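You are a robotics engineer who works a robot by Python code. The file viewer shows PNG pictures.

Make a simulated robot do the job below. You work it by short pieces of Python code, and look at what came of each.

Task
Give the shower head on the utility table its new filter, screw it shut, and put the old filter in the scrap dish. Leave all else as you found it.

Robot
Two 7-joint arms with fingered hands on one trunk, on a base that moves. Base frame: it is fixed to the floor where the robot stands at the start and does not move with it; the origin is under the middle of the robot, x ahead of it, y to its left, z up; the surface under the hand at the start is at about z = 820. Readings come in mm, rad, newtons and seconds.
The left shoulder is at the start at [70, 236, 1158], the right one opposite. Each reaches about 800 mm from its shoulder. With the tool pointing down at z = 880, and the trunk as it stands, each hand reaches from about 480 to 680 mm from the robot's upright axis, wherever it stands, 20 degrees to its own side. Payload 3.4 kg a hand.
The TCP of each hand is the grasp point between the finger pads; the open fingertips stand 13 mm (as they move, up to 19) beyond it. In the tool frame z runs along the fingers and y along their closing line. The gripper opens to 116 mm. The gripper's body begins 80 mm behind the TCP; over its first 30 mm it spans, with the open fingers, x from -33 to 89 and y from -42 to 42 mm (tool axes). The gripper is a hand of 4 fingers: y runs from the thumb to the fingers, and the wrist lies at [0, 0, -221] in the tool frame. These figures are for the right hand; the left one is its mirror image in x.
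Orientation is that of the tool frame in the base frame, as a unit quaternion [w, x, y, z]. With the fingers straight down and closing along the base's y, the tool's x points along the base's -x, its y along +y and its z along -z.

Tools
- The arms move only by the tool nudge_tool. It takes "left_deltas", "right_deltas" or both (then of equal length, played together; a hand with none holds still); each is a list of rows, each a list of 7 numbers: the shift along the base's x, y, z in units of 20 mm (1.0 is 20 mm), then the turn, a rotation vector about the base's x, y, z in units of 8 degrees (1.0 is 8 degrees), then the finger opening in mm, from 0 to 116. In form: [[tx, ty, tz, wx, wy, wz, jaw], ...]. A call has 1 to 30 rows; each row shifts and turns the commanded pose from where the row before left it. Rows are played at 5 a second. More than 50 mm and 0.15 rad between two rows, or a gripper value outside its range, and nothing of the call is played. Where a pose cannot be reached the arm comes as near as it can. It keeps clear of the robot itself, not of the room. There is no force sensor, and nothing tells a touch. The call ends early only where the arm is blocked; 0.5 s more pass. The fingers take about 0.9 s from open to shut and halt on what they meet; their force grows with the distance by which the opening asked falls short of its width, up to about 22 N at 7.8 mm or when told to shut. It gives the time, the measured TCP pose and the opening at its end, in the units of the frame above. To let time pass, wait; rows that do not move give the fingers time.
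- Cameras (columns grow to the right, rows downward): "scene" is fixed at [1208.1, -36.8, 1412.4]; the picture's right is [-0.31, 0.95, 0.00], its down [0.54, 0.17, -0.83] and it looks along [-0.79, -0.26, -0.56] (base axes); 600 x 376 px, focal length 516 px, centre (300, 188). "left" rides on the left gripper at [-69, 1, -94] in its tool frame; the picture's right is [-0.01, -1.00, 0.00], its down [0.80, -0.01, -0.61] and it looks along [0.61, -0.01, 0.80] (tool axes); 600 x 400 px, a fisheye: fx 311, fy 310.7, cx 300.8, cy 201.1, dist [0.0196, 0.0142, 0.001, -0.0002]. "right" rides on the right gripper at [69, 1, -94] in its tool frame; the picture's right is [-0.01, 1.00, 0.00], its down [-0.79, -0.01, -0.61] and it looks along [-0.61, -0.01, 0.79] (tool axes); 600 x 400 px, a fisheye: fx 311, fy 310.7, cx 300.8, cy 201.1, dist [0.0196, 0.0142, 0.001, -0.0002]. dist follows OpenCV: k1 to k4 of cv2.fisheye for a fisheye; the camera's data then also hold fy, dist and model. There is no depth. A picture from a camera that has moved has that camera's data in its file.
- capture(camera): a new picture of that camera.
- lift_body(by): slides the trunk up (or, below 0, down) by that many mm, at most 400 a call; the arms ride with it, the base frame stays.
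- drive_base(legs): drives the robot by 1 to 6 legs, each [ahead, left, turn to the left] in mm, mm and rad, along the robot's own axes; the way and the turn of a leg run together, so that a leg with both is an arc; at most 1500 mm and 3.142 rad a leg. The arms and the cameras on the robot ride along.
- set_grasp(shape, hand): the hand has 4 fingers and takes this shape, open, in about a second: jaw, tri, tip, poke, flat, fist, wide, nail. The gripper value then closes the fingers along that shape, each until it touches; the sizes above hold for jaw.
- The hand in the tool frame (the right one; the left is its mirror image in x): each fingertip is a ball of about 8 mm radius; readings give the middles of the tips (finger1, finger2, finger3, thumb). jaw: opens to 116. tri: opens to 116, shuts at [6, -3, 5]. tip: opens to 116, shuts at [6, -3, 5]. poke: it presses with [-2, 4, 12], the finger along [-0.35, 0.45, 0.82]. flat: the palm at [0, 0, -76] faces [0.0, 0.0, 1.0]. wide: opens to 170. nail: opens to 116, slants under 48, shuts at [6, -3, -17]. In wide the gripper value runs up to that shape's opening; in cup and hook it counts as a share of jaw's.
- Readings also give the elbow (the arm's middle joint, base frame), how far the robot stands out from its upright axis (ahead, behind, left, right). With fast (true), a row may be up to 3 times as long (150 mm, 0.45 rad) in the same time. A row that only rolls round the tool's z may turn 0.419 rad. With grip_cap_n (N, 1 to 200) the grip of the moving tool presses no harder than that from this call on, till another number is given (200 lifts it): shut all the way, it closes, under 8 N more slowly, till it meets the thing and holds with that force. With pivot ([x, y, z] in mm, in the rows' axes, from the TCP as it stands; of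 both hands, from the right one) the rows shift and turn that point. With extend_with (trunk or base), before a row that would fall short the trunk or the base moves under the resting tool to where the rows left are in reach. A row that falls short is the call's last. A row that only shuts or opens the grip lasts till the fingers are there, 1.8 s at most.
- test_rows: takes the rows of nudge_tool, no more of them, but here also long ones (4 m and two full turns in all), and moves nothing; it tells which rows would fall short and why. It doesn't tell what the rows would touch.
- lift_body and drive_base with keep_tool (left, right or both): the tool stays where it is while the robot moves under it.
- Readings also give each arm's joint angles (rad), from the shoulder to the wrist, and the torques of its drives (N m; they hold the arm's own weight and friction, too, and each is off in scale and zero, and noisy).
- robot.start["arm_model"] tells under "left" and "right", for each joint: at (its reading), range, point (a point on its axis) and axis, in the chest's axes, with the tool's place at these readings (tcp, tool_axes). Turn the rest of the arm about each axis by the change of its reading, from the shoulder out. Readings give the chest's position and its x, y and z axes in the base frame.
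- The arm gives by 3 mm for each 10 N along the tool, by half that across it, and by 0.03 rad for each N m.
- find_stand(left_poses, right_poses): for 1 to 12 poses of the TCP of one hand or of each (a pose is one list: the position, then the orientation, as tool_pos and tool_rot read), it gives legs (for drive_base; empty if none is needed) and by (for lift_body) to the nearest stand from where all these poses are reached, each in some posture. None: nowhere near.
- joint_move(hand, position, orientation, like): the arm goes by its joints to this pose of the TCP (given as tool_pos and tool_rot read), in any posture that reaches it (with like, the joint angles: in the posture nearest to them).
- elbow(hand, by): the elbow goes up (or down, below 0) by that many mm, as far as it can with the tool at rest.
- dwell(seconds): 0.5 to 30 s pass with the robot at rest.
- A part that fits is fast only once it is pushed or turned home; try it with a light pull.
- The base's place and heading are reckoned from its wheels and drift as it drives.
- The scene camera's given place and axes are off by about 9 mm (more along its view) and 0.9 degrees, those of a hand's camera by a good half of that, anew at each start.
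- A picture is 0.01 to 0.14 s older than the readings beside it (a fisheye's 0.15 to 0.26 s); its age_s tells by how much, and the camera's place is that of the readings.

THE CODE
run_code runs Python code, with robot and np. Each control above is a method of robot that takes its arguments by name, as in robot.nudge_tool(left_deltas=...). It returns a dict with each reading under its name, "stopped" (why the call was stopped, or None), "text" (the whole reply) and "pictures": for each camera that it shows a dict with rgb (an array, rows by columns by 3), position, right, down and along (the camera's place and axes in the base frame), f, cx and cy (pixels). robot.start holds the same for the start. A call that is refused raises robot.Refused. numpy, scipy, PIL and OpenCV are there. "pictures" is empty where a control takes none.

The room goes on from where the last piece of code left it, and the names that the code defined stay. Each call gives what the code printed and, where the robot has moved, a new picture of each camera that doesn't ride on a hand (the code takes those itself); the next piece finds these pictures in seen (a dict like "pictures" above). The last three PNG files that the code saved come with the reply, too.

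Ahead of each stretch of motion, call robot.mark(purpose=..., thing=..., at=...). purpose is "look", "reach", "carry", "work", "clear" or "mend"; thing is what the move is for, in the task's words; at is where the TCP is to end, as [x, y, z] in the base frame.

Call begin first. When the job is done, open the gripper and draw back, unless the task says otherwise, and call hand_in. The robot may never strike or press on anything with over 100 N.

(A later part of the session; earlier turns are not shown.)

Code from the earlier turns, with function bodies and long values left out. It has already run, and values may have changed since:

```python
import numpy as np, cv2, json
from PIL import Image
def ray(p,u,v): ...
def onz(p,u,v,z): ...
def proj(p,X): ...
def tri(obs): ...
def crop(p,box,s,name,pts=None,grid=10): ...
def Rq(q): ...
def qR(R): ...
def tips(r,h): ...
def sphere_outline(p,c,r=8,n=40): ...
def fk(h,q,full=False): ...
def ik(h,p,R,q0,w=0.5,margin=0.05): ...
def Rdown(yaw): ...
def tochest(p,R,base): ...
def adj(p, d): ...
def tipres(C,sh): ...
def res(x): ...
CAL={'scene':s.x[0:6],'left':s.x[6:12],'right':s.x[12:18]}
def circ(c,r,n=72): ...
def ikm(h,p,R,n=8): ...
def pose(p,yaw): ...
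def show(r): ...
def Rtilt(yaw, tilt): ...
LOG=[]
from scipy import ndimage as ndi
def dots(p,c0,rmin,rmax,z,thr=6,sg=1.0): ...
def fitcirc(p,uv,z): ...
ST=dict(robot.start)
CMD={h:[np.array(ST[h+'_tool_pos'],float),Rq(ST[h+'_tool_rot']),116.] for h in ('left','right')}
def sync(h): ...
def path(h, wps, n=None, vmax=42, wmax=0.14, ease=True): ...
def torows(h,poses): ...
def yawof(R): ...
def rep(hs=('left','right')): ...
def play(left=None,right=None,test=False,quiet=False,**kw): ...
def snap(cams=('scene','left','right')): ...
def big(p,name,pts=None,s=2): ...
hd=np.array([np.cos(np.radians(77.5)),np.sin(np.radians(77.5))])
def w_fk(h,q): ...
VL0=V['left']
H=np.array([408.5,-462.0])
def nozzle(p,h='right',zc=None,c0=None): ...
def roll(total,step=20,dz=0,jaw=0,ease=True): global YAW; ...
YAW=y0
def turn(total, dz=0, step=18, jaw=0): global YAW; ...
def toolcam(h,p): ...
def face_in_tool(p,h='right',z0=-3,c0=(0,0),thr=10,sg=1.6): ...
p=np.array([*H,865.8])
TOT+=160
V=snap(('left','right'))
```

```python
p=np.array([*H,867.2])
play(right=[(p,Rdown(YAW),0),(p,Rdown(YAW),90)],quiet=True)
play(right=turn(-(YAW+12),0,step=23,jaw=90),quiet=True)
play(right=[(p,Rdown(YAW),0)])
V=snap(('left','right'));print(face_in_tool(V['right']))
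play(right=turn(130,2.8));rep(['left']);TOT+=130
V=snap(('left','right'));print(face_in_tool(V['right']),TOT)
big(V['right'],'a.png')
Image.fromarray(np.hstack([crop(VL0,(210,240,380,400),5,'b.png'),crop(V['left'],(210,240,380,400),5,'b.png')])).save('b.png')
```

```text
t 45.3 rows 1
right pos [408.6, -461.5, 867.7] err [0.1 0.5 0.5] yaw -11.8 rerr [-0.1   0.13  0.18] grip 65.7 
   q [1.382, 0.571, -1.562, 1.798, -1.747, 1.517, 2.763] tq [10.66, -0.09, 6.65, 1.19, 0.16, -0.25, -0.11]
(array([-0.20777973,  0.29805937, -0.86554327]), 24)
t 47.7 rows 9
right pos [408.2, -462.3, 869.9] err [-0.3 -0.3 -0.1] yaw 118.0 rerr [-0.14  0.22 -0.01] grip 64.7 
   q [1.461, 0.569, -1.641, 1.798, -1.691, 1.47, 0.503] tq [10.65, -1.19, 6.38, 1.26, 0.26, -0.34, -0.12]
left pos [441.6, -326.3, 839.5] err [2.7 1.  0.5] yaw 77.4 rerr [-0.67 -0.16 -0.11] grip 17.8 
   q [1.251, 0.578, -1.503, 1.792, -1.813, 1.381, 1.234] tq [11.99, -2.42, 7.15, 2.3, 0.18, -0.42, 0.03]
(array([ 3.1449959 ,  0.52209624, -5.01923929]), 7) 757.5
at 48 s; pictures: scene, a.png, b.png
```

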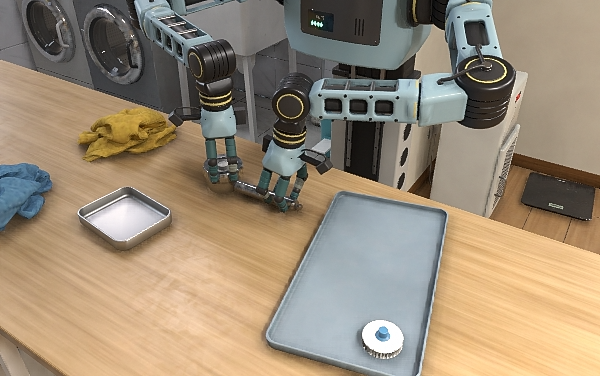

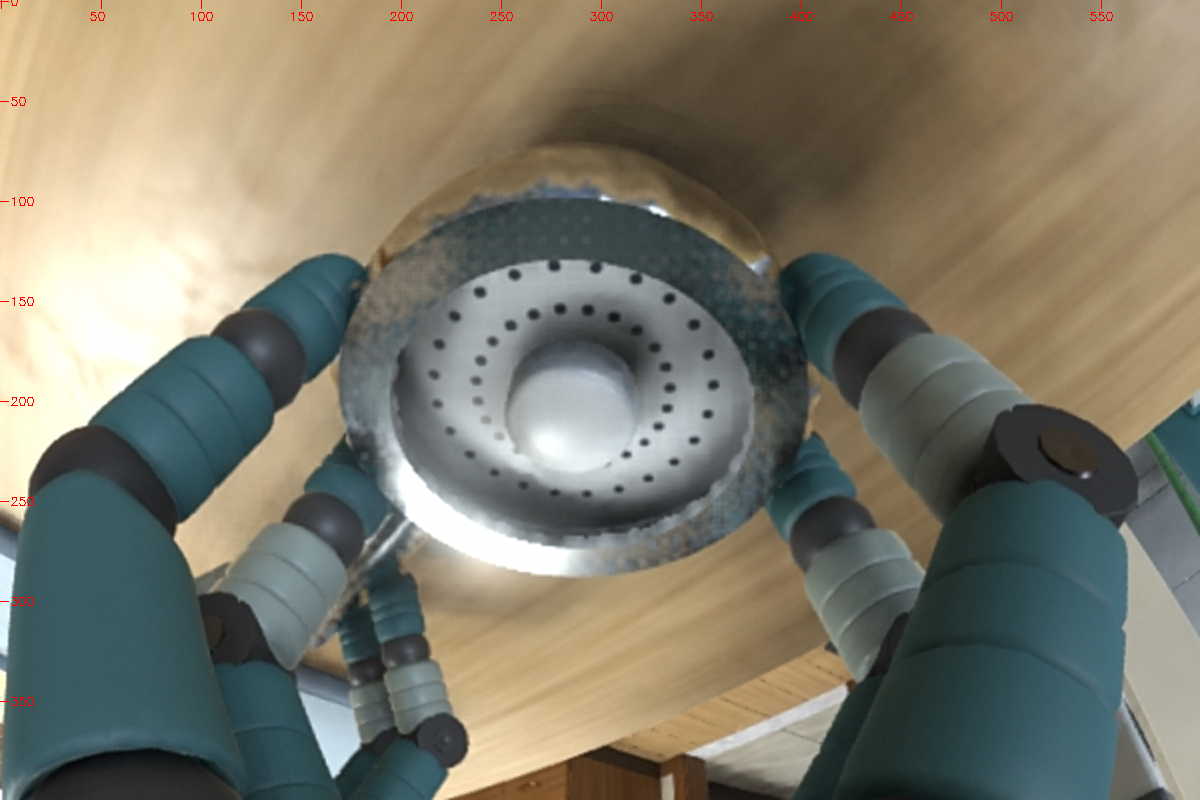

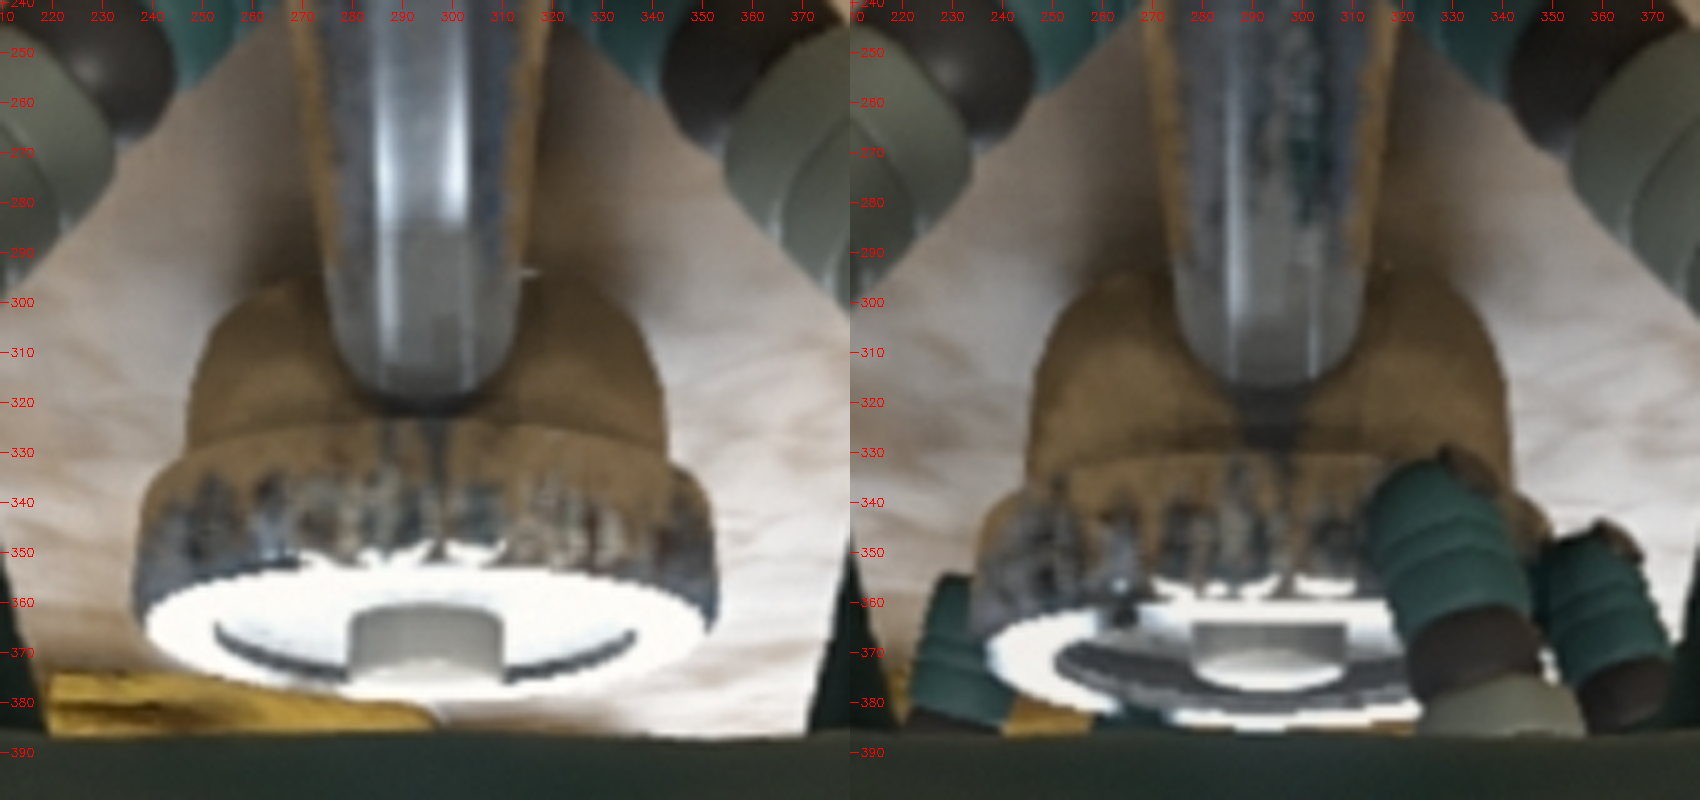

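```python
print(face_in_tool(V['right'],z0=2))
Vs=snap(('scene',))['scene']
spots=[(360,-590),(480,-400),(545,-400),(330,-530),(520,-330)]
pts=np.vstack([circ([*s_,820],40) for s_ in spots])
big(Vs,'a.png',proj(Vs,pts),s=3)
print([onz(Vs,u,v,822).round() for u,v in [(176,130),(173,141),(140,152),(88,160),(80,140)]])
```

```text
(array([0.85132842, 0.53067099, 1.57442562]), 17)
[array([ 220., -676.,  822.]), array([ 273., -655.,  822.]), array([ 343., -701.,  822.]), array([ 410., -793.,  822.]), array([ 336., -870.,  822.])]
at 48 s; pictures: a.png
```

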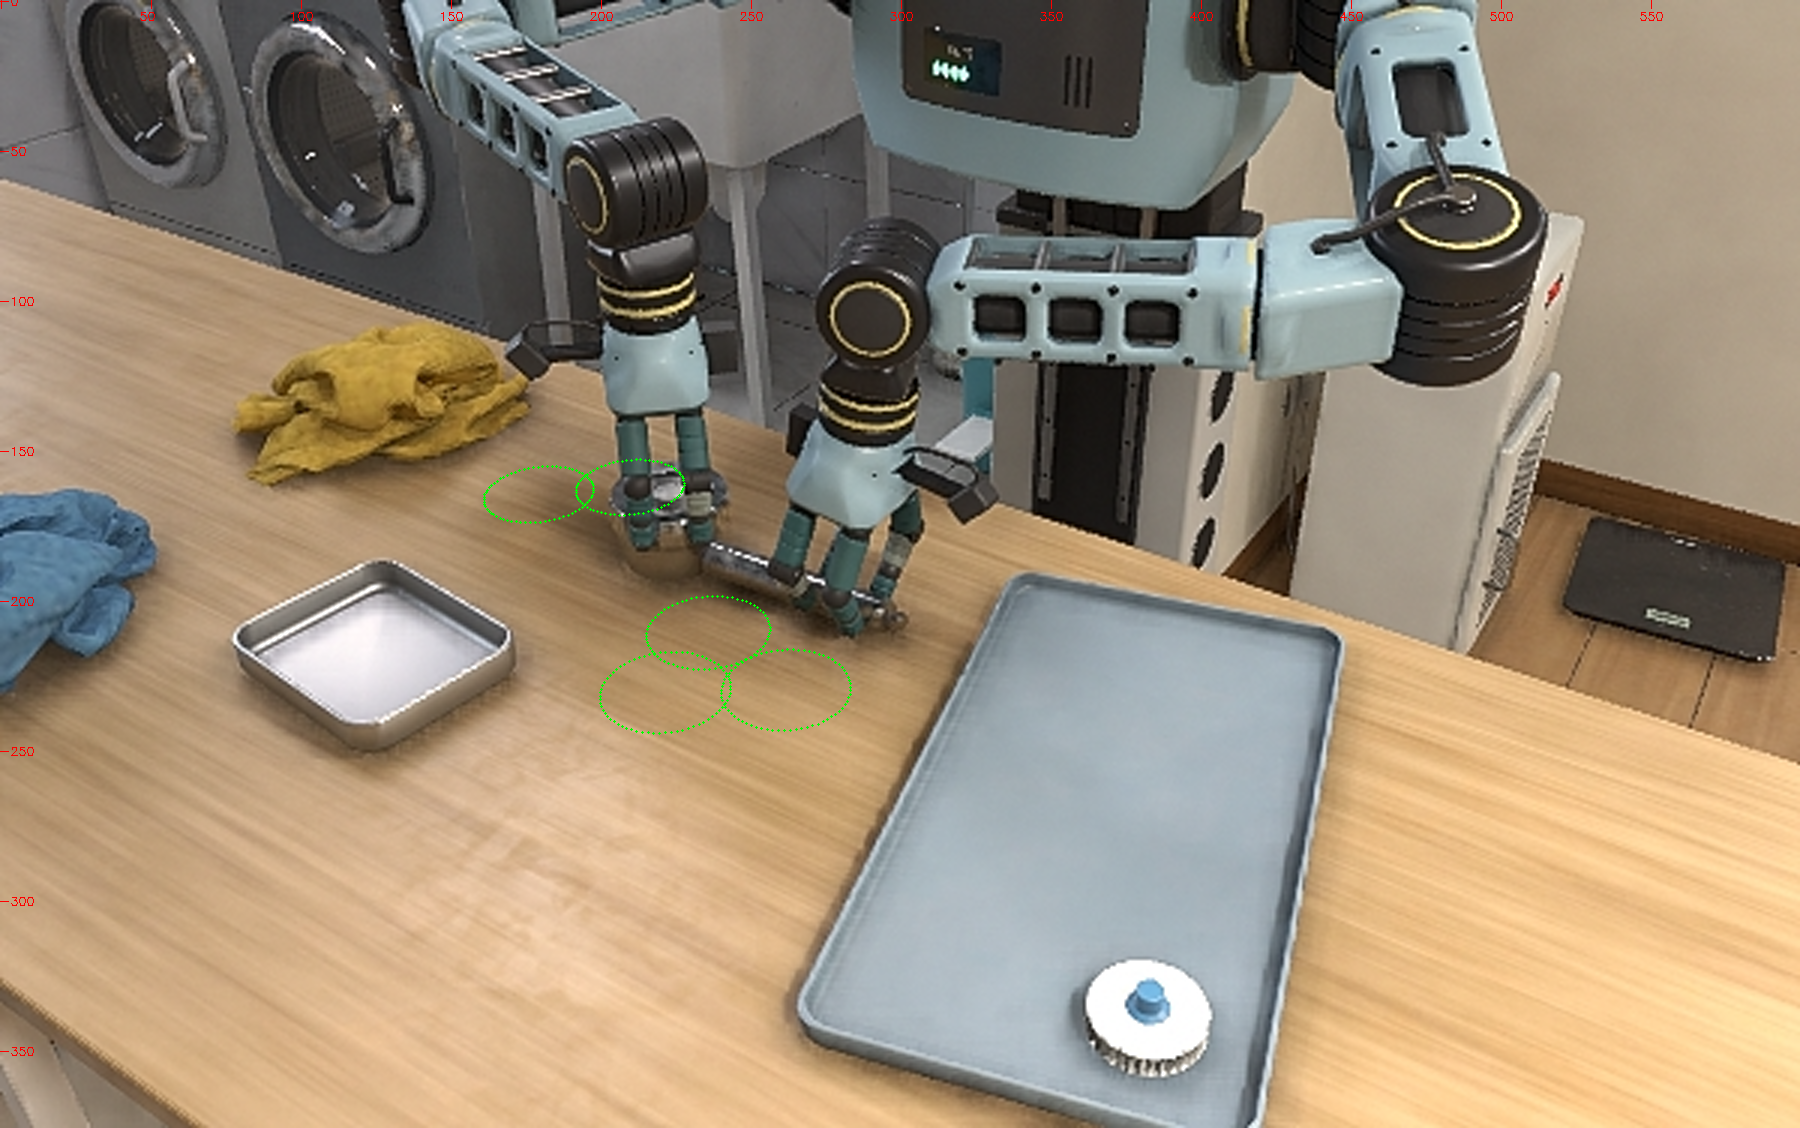

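```python
def ortho(p,x0,x1,y0,y1,z,res=1.0):
    xs=np.arange(x0,x1,res);ys=np.arange(y0,y1,res);X,Y=np.meshgrid(xs,ys,indexing='ij')
    uv=proj(p,np.c_[X.ravel(),Y.ravel(),np.full(X.size,z)]).reshape(*X.shape,2).astype(np.float32)
    return cv2.remap(p['rgb'],uv[...,0],uv[...,1],cv2.INTER_CUBIC)
def hp_(im,a=1.2,b=6):
    g=im.astype(float).mean(2);return ndi.gaussian_filter(g,a)-ndi.gaussian_filter(g,b)
for i,(c,p,s_) in enumerate(LOG):
    if c=='right': print(i,p['position'],round(yawof(Rq(s_['right_tool_rot']))) if 'right_tool_rot' in s_ else '')
def sweep(pa,pb,box):
    out=[]
    for z in np.arange(810,831,1.):
        a=hp_(ortho(pa,*box,z))[6:-6,6:-6];b=hp_(ortho(pb,*box,z))[6:-6,6:-6];out.append((round(float(np.corrcoef(a.ravel(),b.ravel())[0,1]),2),z))
    return max(out)
RV={i:adj(p,CAL[c]) for i,(c,p,s_) in enumerate(LOG) if c!='scene'}
ids=[i for i,(c,p,s_) in enumerate(LOG) if c=='right']
Image.fromarray(np.hstack([ortho(RV[i],280,560,-620,-300,820) for i in ids[1:6]])).save('a.png')
# ring bottom and top as the left camera saw them
for v in (323,352):
    d=ray(VL0,294.5,v);o=VL0['position'];t=((H+hd*39)-o[:2])@hd/(d[:2]@hd);print(v,o+d*t)
```

```text
2 [ 161.4 -775.9 1152.9] 
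9 [ 341.1 -452.8 1033.5] -8
12 [ 340.4 -452.9  957.3] -8
15 [ 366.3 -516.1  958.3] 52
18 [ 476.  -481.4  956.8] 164
21 [ 375.  -400.6  960.1] -60
23 [ 374.8 -402.1  961.5] -61
25 [ 340.2 -447.8  958.6] -12
27 [ 468.1 -498.6  960.5] 148
29 [ 367.7 -407.2  962.8] -52
31 [ 341.2 -446.8  960.1] -12
33 [ 439.8 -523.8  962.1] 118
323 [ 417.59948342 -424.07040585  851.91980879]
352 [ 417.78588118 -424.11172924  870.84625063]
at 48 s; pictures: a.png
```

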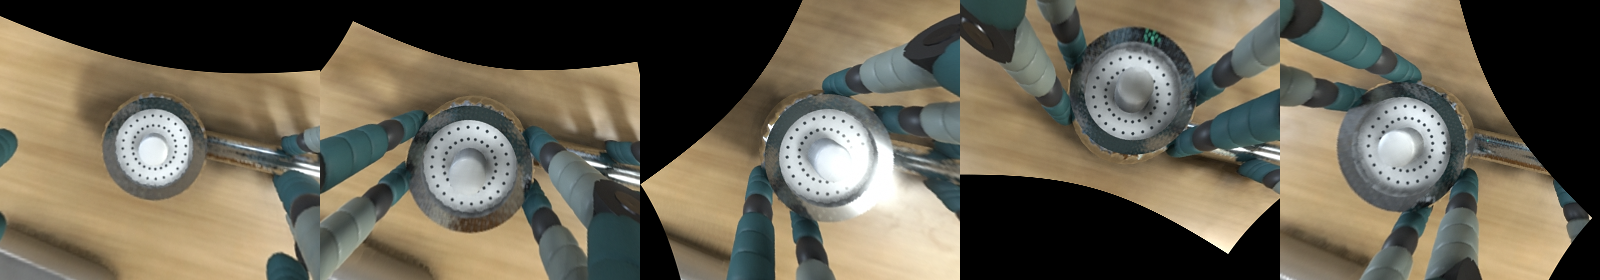

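```python
for box in [(345,400,-570,-515),(340,370,-540,-400),(470,530,-490,-420)]:
    print(box,[(i,j,sweep(RV[i],RV[j],box)) for i,j in [(9,12),(9,15),(12,15),(9,18),(9,33),(18,33),(9,21)]])
lid=[i for i,(c,p,s_) in enumerate(LOG) if c=='left'];print(lid[:4])
for box in [(465,520,-330,-280),(350,410,-310,-260),(360,420,-280,-245)]:
    print(box,[(i,j,sweep(RV[i],RV[j],box)) for i,j in [(lid[0],lid[1]),(lid[1],lid[2]),(lid[0],lid[2])]])
```

```text
(345, 400, -570, -515) [(9, 12, (0.42, np.float64(811.0))), (9, 15, (0.13, np.float64(825.0))), (12, 15, (0.05, np.float64(823.0))), (9, 18, (0.13, np.float64(830.0))), (9, 33, (0.13, np.float64(829.0))), (18, 33, (0.07, np.float64(822.0))), (9, 21, (-0.01, np.float64(830.0)))]
(340, 370, -540, -400) [(9, 12, (0.84, np.float64(811.0))), (9, 15, (-0.01, np.float64(810.0))), (12, 15, (-0.08, np.float64(811.0))), (9, 18, (0.34, np.float64(829.0))), (9, 33, (0.23, np.float64(820.0))), (18, 33, (0.01, np.float64(812.0))), (9, 21, (0.08, np.float64(810.0)))]
(470, 530, -490, -420) [(9, 12, (0.2, np.float64(828.0))), (9, 15, (0.02, np.float64(818.0))), (12, 15, (0.06, np.float64(827.0))), (9, 18, (0.16, np.float64(829.0))), (9, 33, (0.06, np.float64(827.0))), (18, 33, (0.31, np.float64(830.0))), (9, 21, (-0.01, np.float64(825.0)))]
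[1, 3, 5, 8]
(465, 520, -330, -280) [(1, 3, (0.41, np.float64(812.0))), (3, 5, (0.51, np.float64(826.0))), (1, 5, (0.24, np.float64(818.0)))]
(350, 410, -310, -260) [(1, 3, (0.45, np.float64(810.0))), (3, 5, (0.83, np.float64(823.0))), (1, 5, (0.31, np.float64(810.0)))]
(360, 420, -280, -245) [(1, 3, (0.14, np.float64(813.0))), (3, 5, (0.95, np.float64(823.0))), (1, 5, (0.22, np.float64(821.0)))]
at 48 s; pictures: none, as the robot has not moved
```

```python
RS=np.array([362.,-572.])
robot.mark(purpose='carry',thing='shower head ring',at=[*RS.tolist(),835])
Ry=Rdown(YAW)
play(right=[(np.array([*H,z]),Ry,0) for z in (874,882,893,905)])
V=snap();big(V['right'],'a.png');crop(V['left'],(210,240,380,400),6,'b.png');crop(V['scene'],(170,110,330,225),8,'c.png')
```

```text
t 48.9 rows 4
right pos [407.1, -461.4, 904.4] err [-1.4  0.6 -0.6] yaw 117.9 rerr [-0.04  0.16 -0.1 ] grip 64.6 
   q [1.511, 0.578, -1.595, 1.82, -1.634, 1.531, 0.51] tq [10.92, -0.33, 6.77, -0.35, 0.06, 0.03, -0.03]
at 49 s; pictures: scene, a.png, b.png, c.png
```

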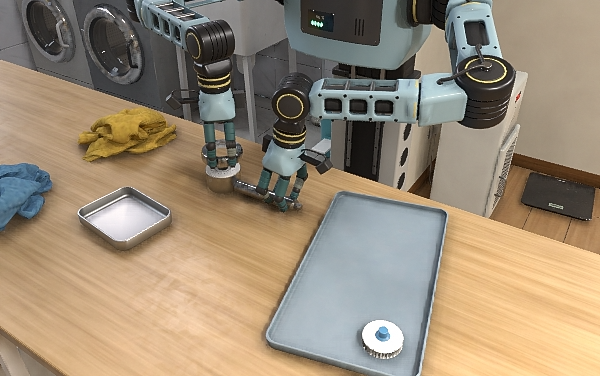

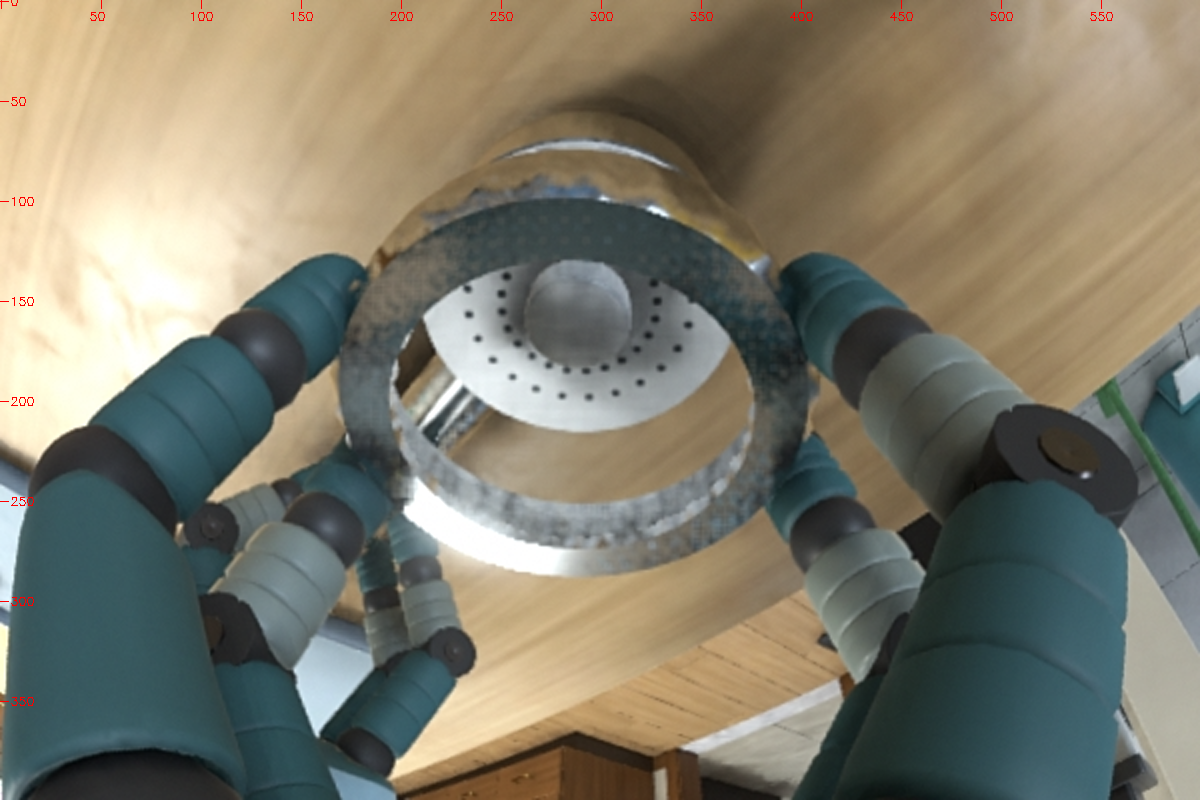

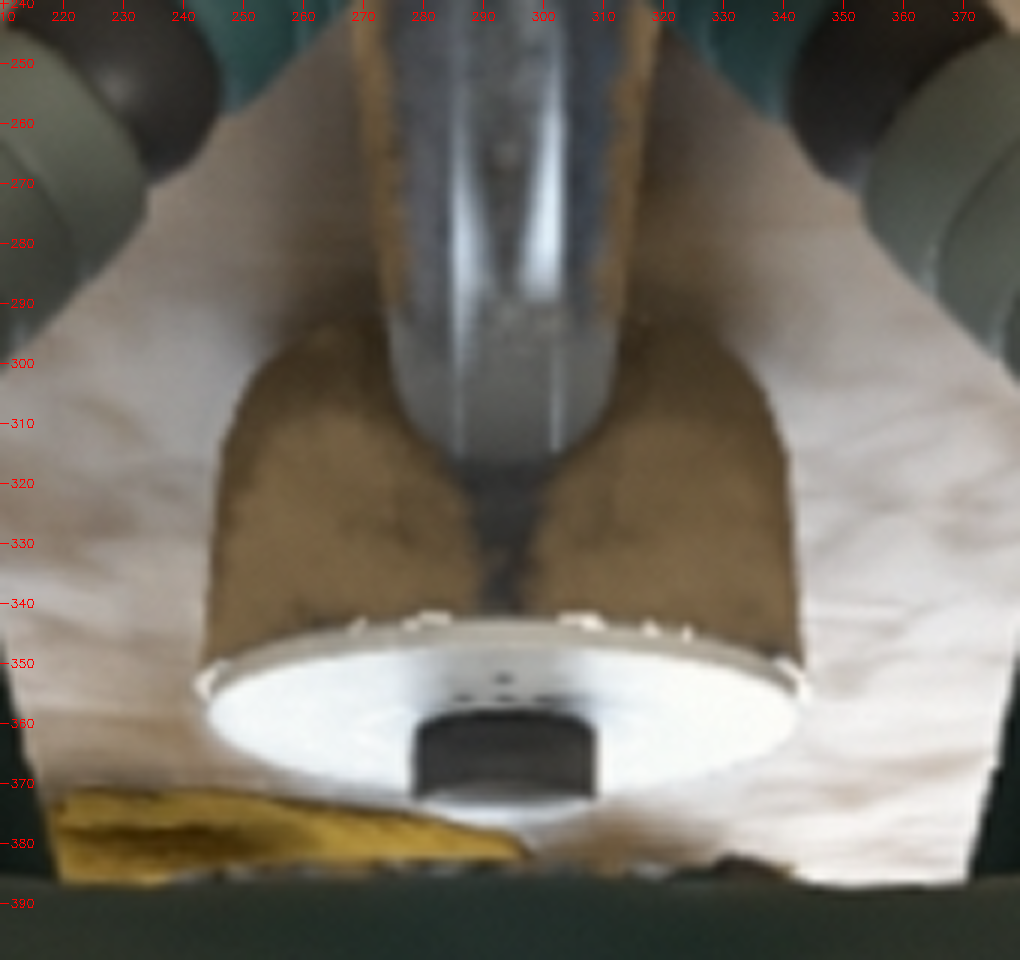

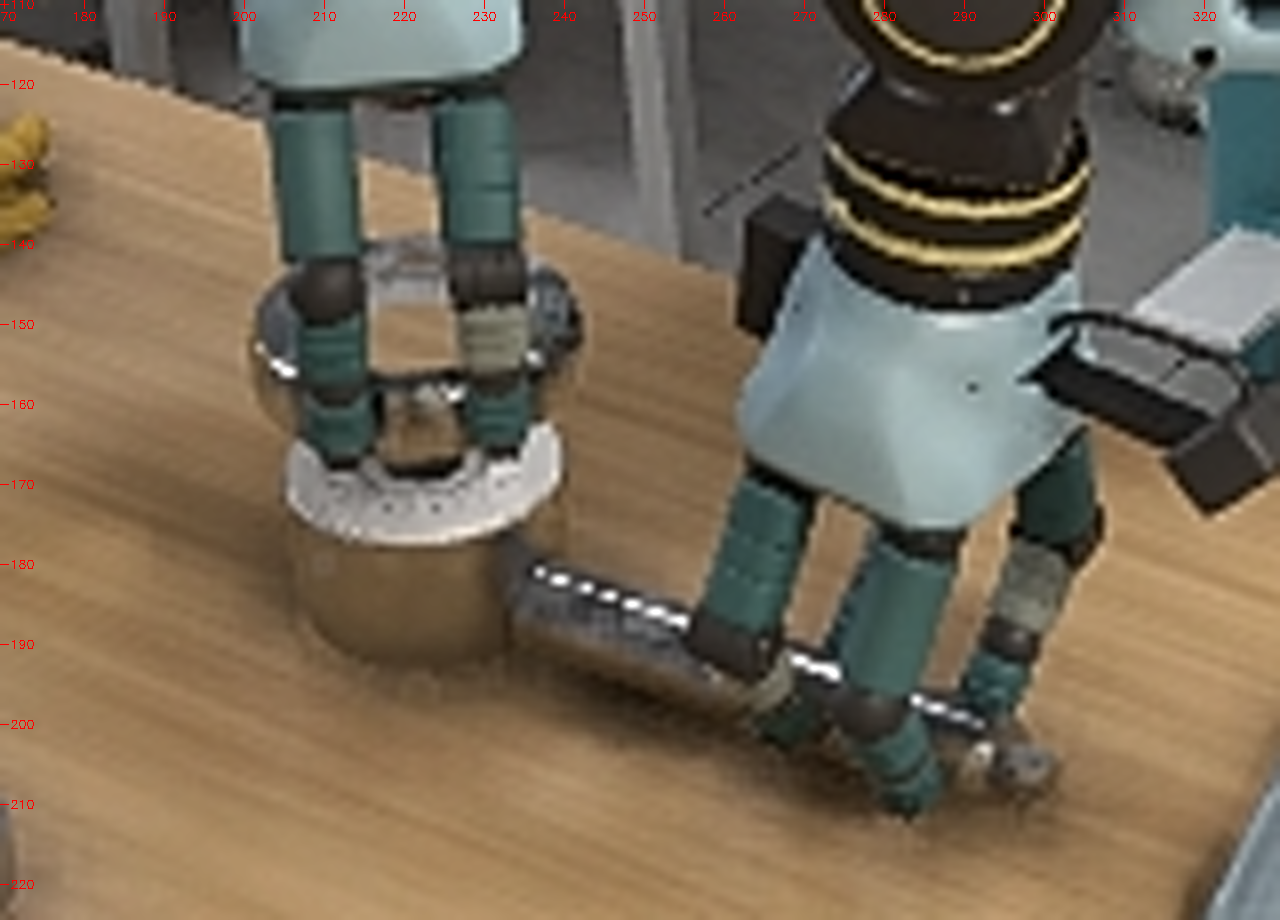

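```python
VLplate=V['left']
YAW=100.;Ry=Rdown(YAW)
ps=path('right',[([*(H*0.3+RS*0.7),897],Rdown(105),0),([*RS,862],Ry,0),([*RS,842],Ry,0)],vmax=28)
ps+=[(np.array([*RS,z]),Ry,0) for z in (838,835.5)]
play(right=ps)
V=snap();big(V['right'],'a.png');crop(V['scene'],(130,110,290,225),8,'c.png')
```

```text
t 51.5 rows 10
right pos [361.9, -573.5, 835.9] err [-0.1 -1.5  0.4] yaw 100.1 rerr [-0.16 -0.01  0.14] grip 64.4 
   q [1.375, 0.958, -1.67, 1.972, -1.782, 1.379, 0.616] tq [9.02, 1.15, 6.36, 0.99, -0.04, -0.05, -0.02]
at 52 s; pictures: scene, a.png, c.png
```

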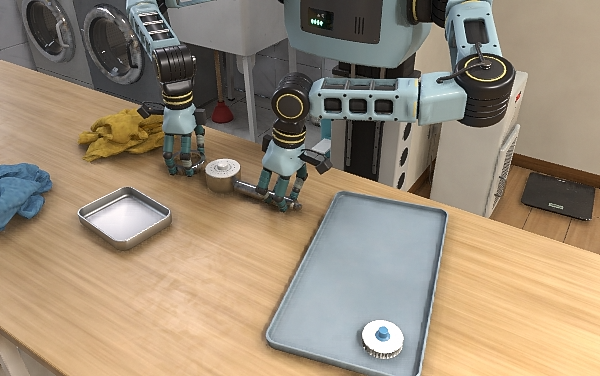

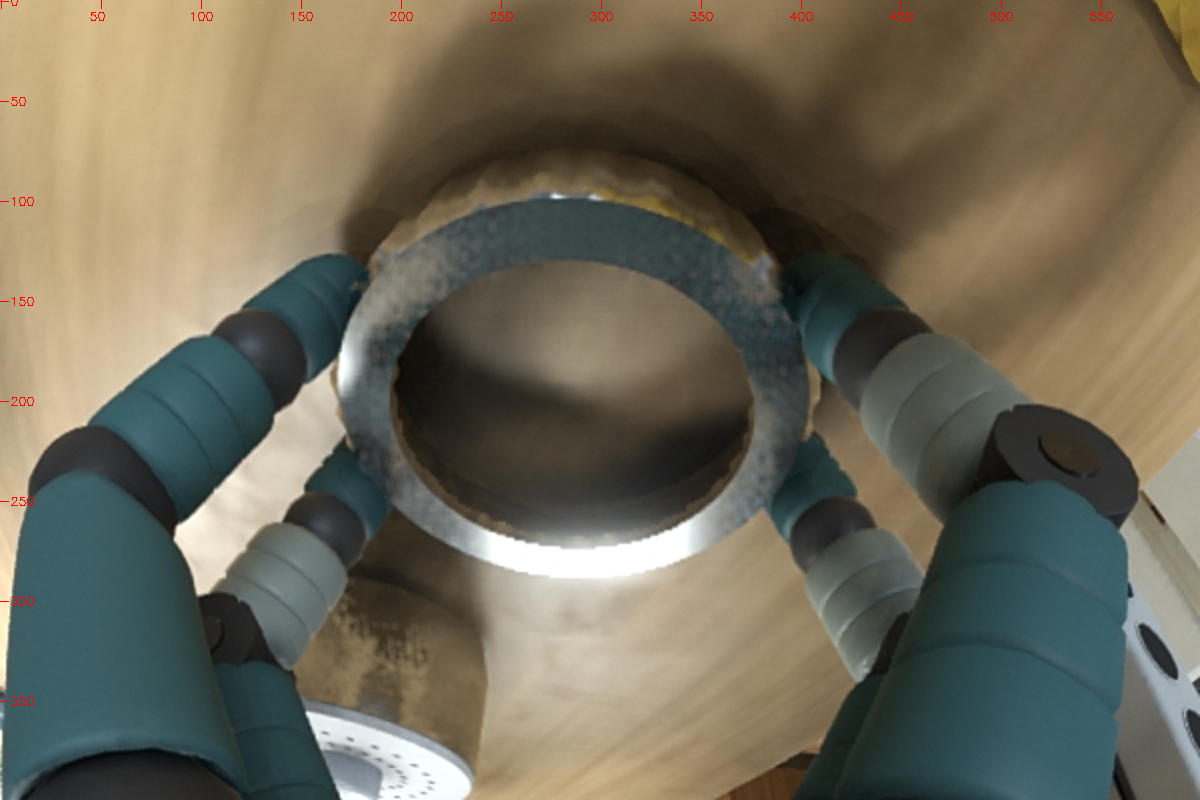

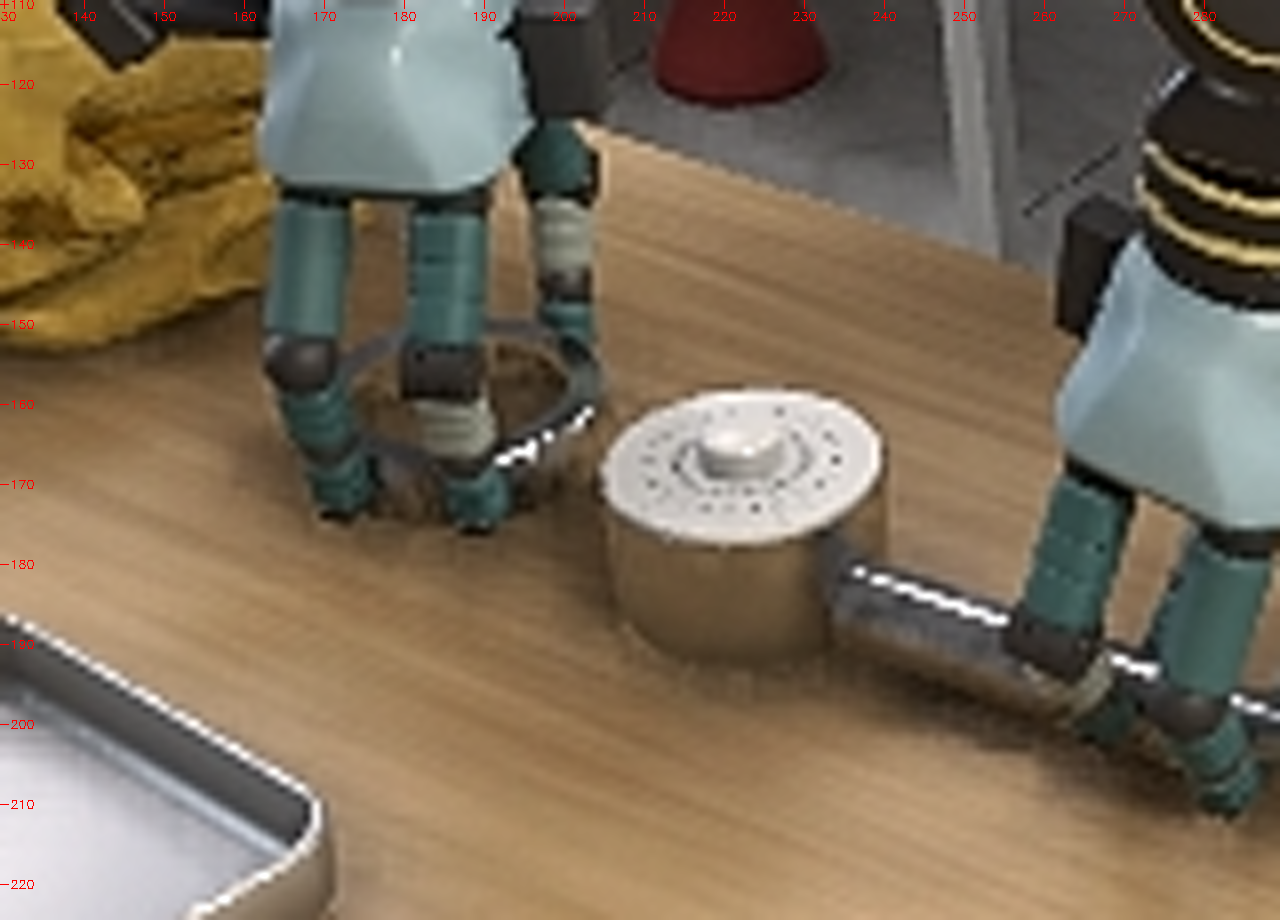

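```python
play(right=[(np.array([*RS,834.3]),Ry,0),(np.array([*RS,834.3]),Ry,88)])
V=snap(('right',));VRing=V['right'];big(V['right'],'a.png')
robot.mark(purpose='reach',thing='face plate',at=[*H.tolist(),881])
play(right=path('right',[([*RS,875],Ry,88),([*(H*0.6+RS*0.4),922],Ry,100)],vmax=34))
def shape(h,s_):
    r=robot.set_grasp(shape=s_,hand=h);ST.update({k:v for k,v in r.items() if k!='pictures'});CMD[h][2]=ST[h+'_grip_width'];print(r['stopped'],r['time'],ST[h+'_fingertips'],ST[h+'_grip_width'])
shape('right','tri')
V=snap();big(V['right'],'b.png')
```

```text
t 53.1 rows 2
right pos [360.5, -572.1, 835.1] err [-1.5 -0.1  0.8] yaw 100.1 rerr [-0.16 -0.01  0.14] grip 89.6 
   q [1.374, 0.958, -1.672, 1.972, -1.785, 1.375, 0.616] tq [8.97, 0.79, 5.96, 0.88, -0.05, -0.07, -0.05]
t 54.7 rows 6
right pos [389.5, -505.8, 921.1] err [-0.4  0.2 -0.9] yaw 100.1 rerr [-0.26  0.22  0.14] grip 100.5 
   q [1.56, 0.744, -1.597, 1.925, -1.592, 1.546, 0.757] tq [9.83, -0.5, 6.05, -0.09, -0.16, -0.12, -0.04]
None 55.6 [[18.9, 66.2, 5.0], [-19.5, 66.0, 5.1], [-18.9, -65.5, 4.8], [19.4, -65.8, 3.8]] 115.1
at 56 s; pictures: scene, a.png, b.png
```

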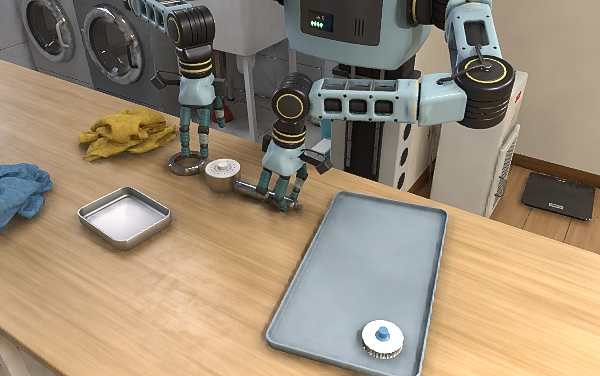

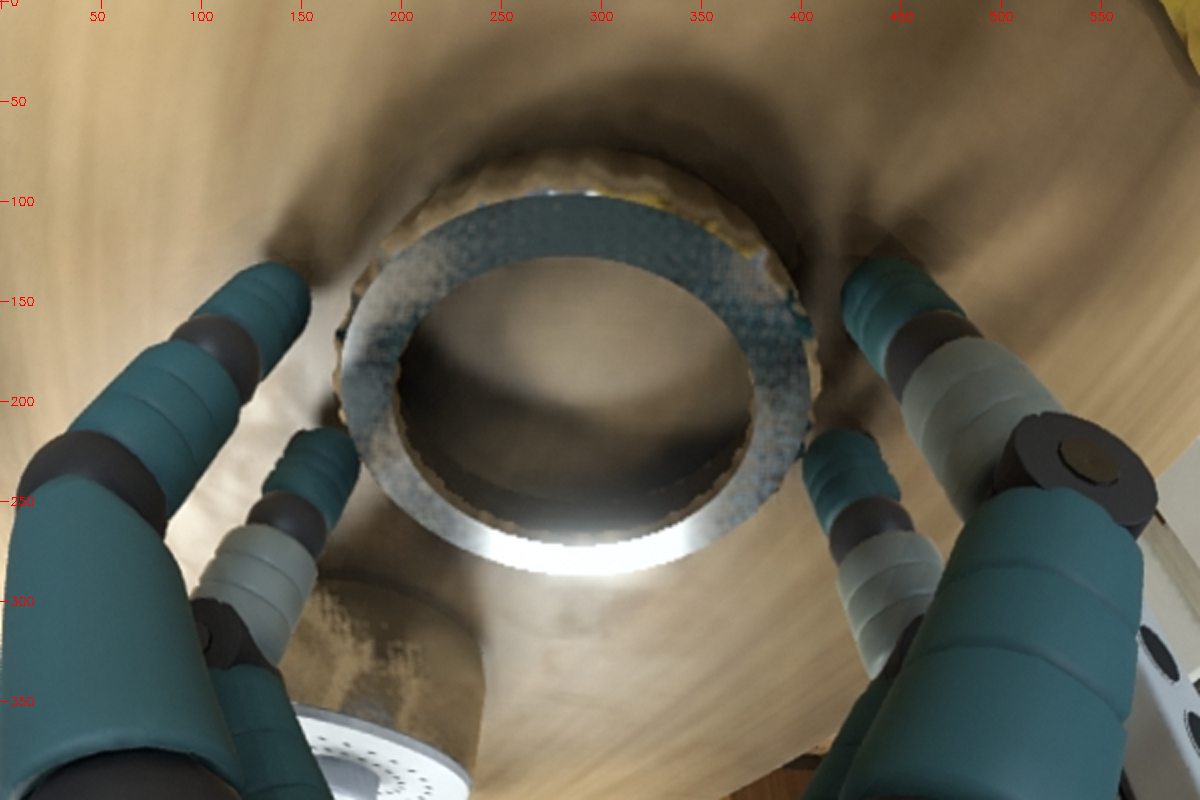

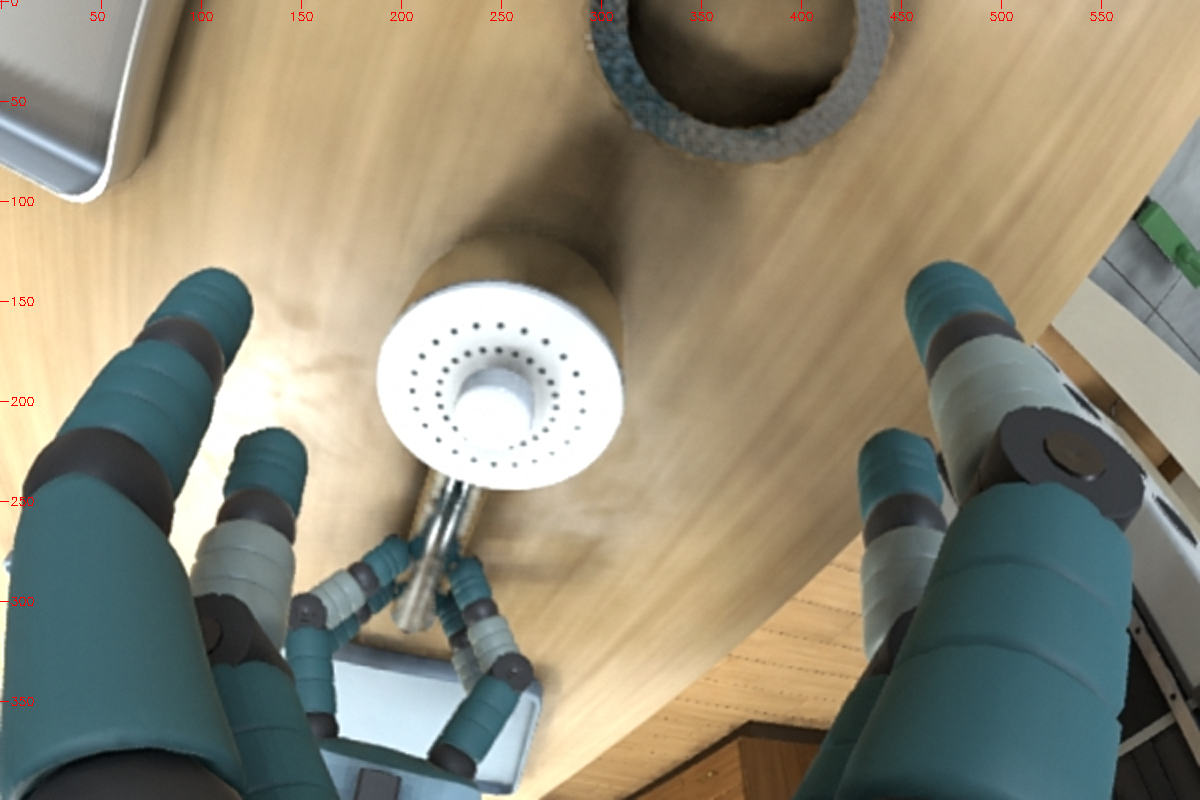

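```python
d=dots(V['right'],H,21,27.5,867.5);print(fitcirc(V['right'],d,867.5)[:2])
def tcp_for(pt,R,off): return np.array(pt,float)-R.apply(off)
OFF=np.array([6.,-3,0])
play(right=path('right',[(tcp_for([*H,898],Ry,OFF),Ry,42)],n=5))
print(ST['right_fingertips'],ST['right_grip_width'])
V=snap();big(V['right'],'b.png');print(face_in_tool(V['right'],z0=30,c0=(-6,-3),sg=1.3))
```

```text
(array([ 408.84995077, -464.23736729,   24.35273867]), np.float64(0.19918583989634797))
t 57.2 rows 5
right pos [404.2, -457.4, 897.4] err [-0.3 -0.8 -0.6] yaw 100.1 rerr [-0.25  0.06  0.14] grip 43.7 
   q [1.515, 0.571, -1.618, 1.833, -1.641, 1.51, 0.841] tq [10.13, 0.35, 6.39, 0.39, -0.09, -0.12, -0.05]
[[19.5, 28.9, 3.5], [-19.0, 31.1, 5.2], [-19.0, -31.4, 5.7], [19.1, -28.5, 3.0]] 43.7
(array([ 6.30310934, -2.26822337, 29.30966493]), 24)
at 57 s; pictures: scene, b.png
```

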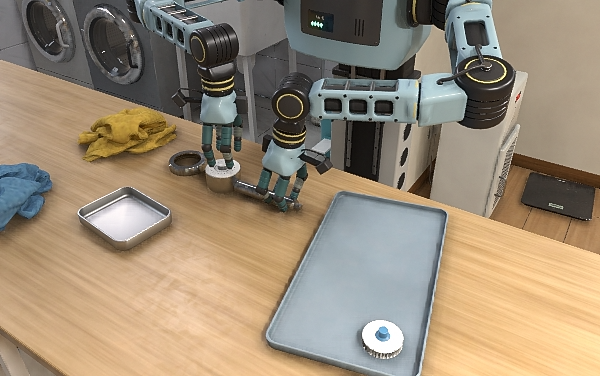

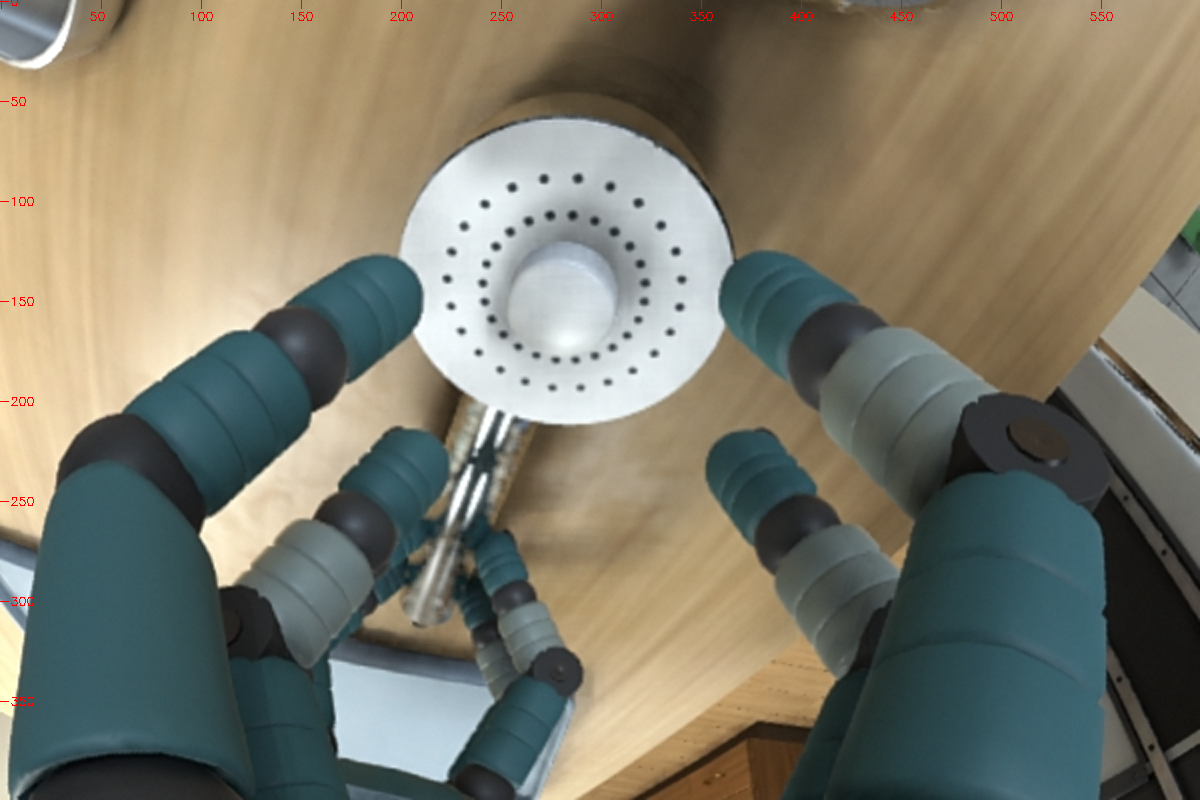

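```python
OFF=np.array([19.2,0,0]);HP=np.array([408.4,-462.7])
play(right=path('right',[(tcp_for([*HP,891],Ry,OFF),Ry,33)],n=3))
print(ST['right_fingertips'],ST['right_grip_width'])
V=snap();big(V['right'],'b.png');print(face_in_tool(V['right'],z0=23,c0=(-19,0),sg=1.3))
crop(V['left'],(210,280,380,400),6,'c.png')
```

```text
t 58.5 rows 3
right pos [406.2, -443.9, 890.8] err [ 1.1 -0.1 -0.2] yaw 100.1 rerr [-0.25  0.06  0.14] grip 33.1 
   q [1.503, 0.529, -1.625, 1.813, -1.653, 1.501, 0.866] tq [10.17, -0.58, 6.27, 0.16, -0.07, -0.08, -0.01]
[[18.5, 24.4, 4.3], [-18.1, 24.0, 4.1], [-19.0, -24.1, 3.8], [19.3, -23.5, 5.9]] 33.1
(array([18.80740166,  0.97793396, 22.93161291]), 23)
at 58 s; pictures: scene, b.png, c.png
```

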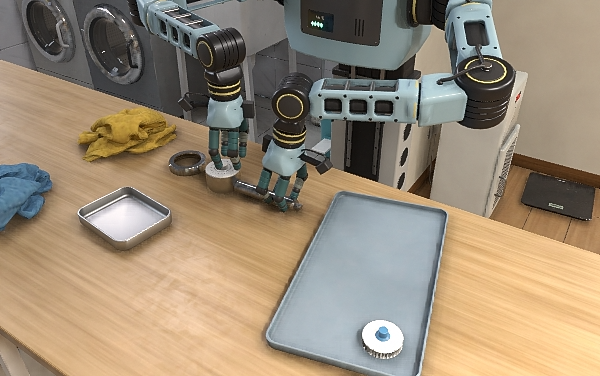

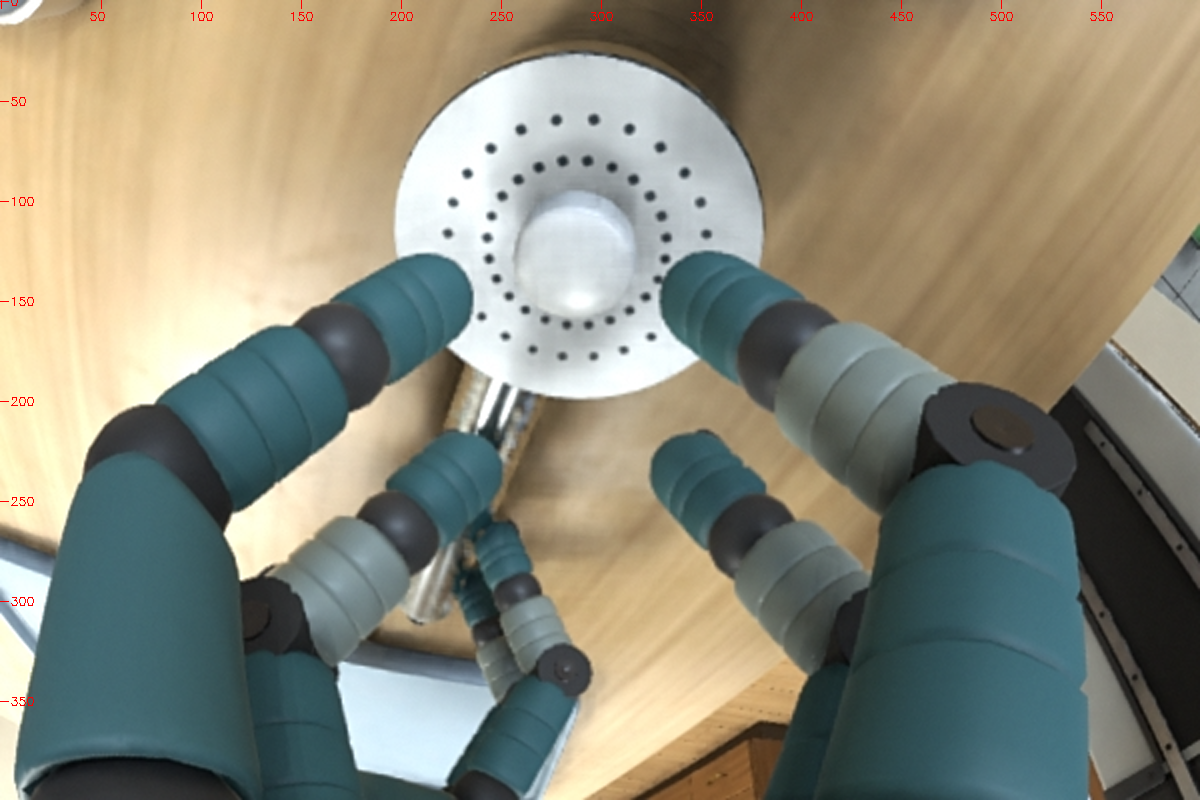

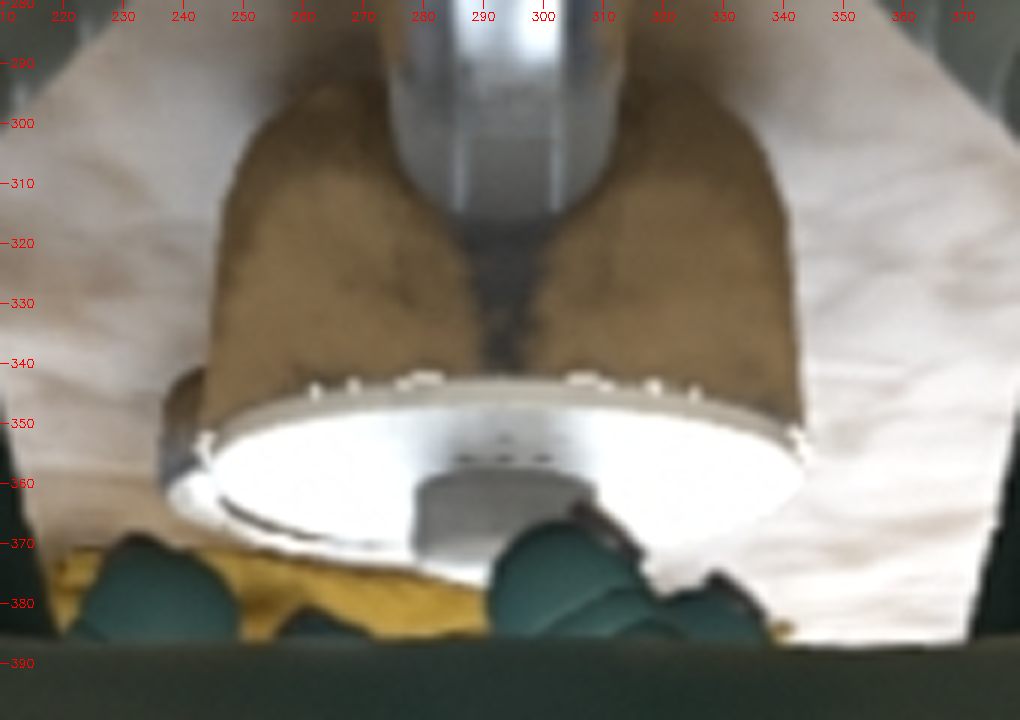

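```python
PP=CMD['right'][0]+Ry.apply([-0.2,0.6,0]);PP[2]=881.0
play(right=[(PP+[0,0,4],Ry,33),(PP,Ry,33)],quiet=True)
play(right=[(PP,Ry,0)],grip_cap_n=14);print(ST['right_fingertips'])
V=snap(('right','left'));big(V['right'],'a.png');print(face_in_tool(V['right'],z0=13,c0=(-19,0),sg=1.4))
robot.mark(purpose='carry',thing='face plate',at=[520,-410,838])
play(right=[(PP+[0,0,z],Ry,0) for z in (2,5,10)]);print(ST['right_fingertips'])
V=snap(('right','left'));big(V['right'],'b.png');print(face_in_tool(V['right'],z0=13,c0=(-19,0),sg=1.4))
crop(V['left'],(210,280,380,400),6,'c.png')
```

```text
t 60.8 rows 1
right pos [404.4, -444.3, 882.9] err [-0.  -0.6  1.9] yaw 100.1 rerr [-0.25  0.06  0.14] grip 8.1 
   q [1.487, 0.529, -1.637, 1.813, -1.67, 1.485, 0.866] tq [10.36, 0.15, 6.04, 0.47, 0.07, 0.03, -0.03]
[[18.9, 17.2, 4.8], [-19.6, 7.0, 5.1], [-19.0, -6.8, 5.6], [19.1, -15.9, 4.6]]
(array([19.29551425,  1.22462405, 13.19744161]), 19)
t 62.1 rows 3
right pos [405.2, -443.5, 892.1] err [0.8 0.2 1.1] yaw 100.1 rerr [-0.25  0.06  0.14] grip 8.0 
   q [1.501, 0.529, -1.623, 1.815, -1.653, 1.503, 0.866] tq [10.39, 0.22, 5.88, 0.25, -0.1, -0.05, -0.04]
[[18.2, 11.2, 3.3], [-18.9, 4.9, 3.5], [-18.8, -5.0, 3.4], [19.5, -8.6, 2.9]]
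(array([19.40193661,  1.24424481, 16.17777564]), 19)
at 62 s; pictures: scene, a.png, b.png, c.png
```

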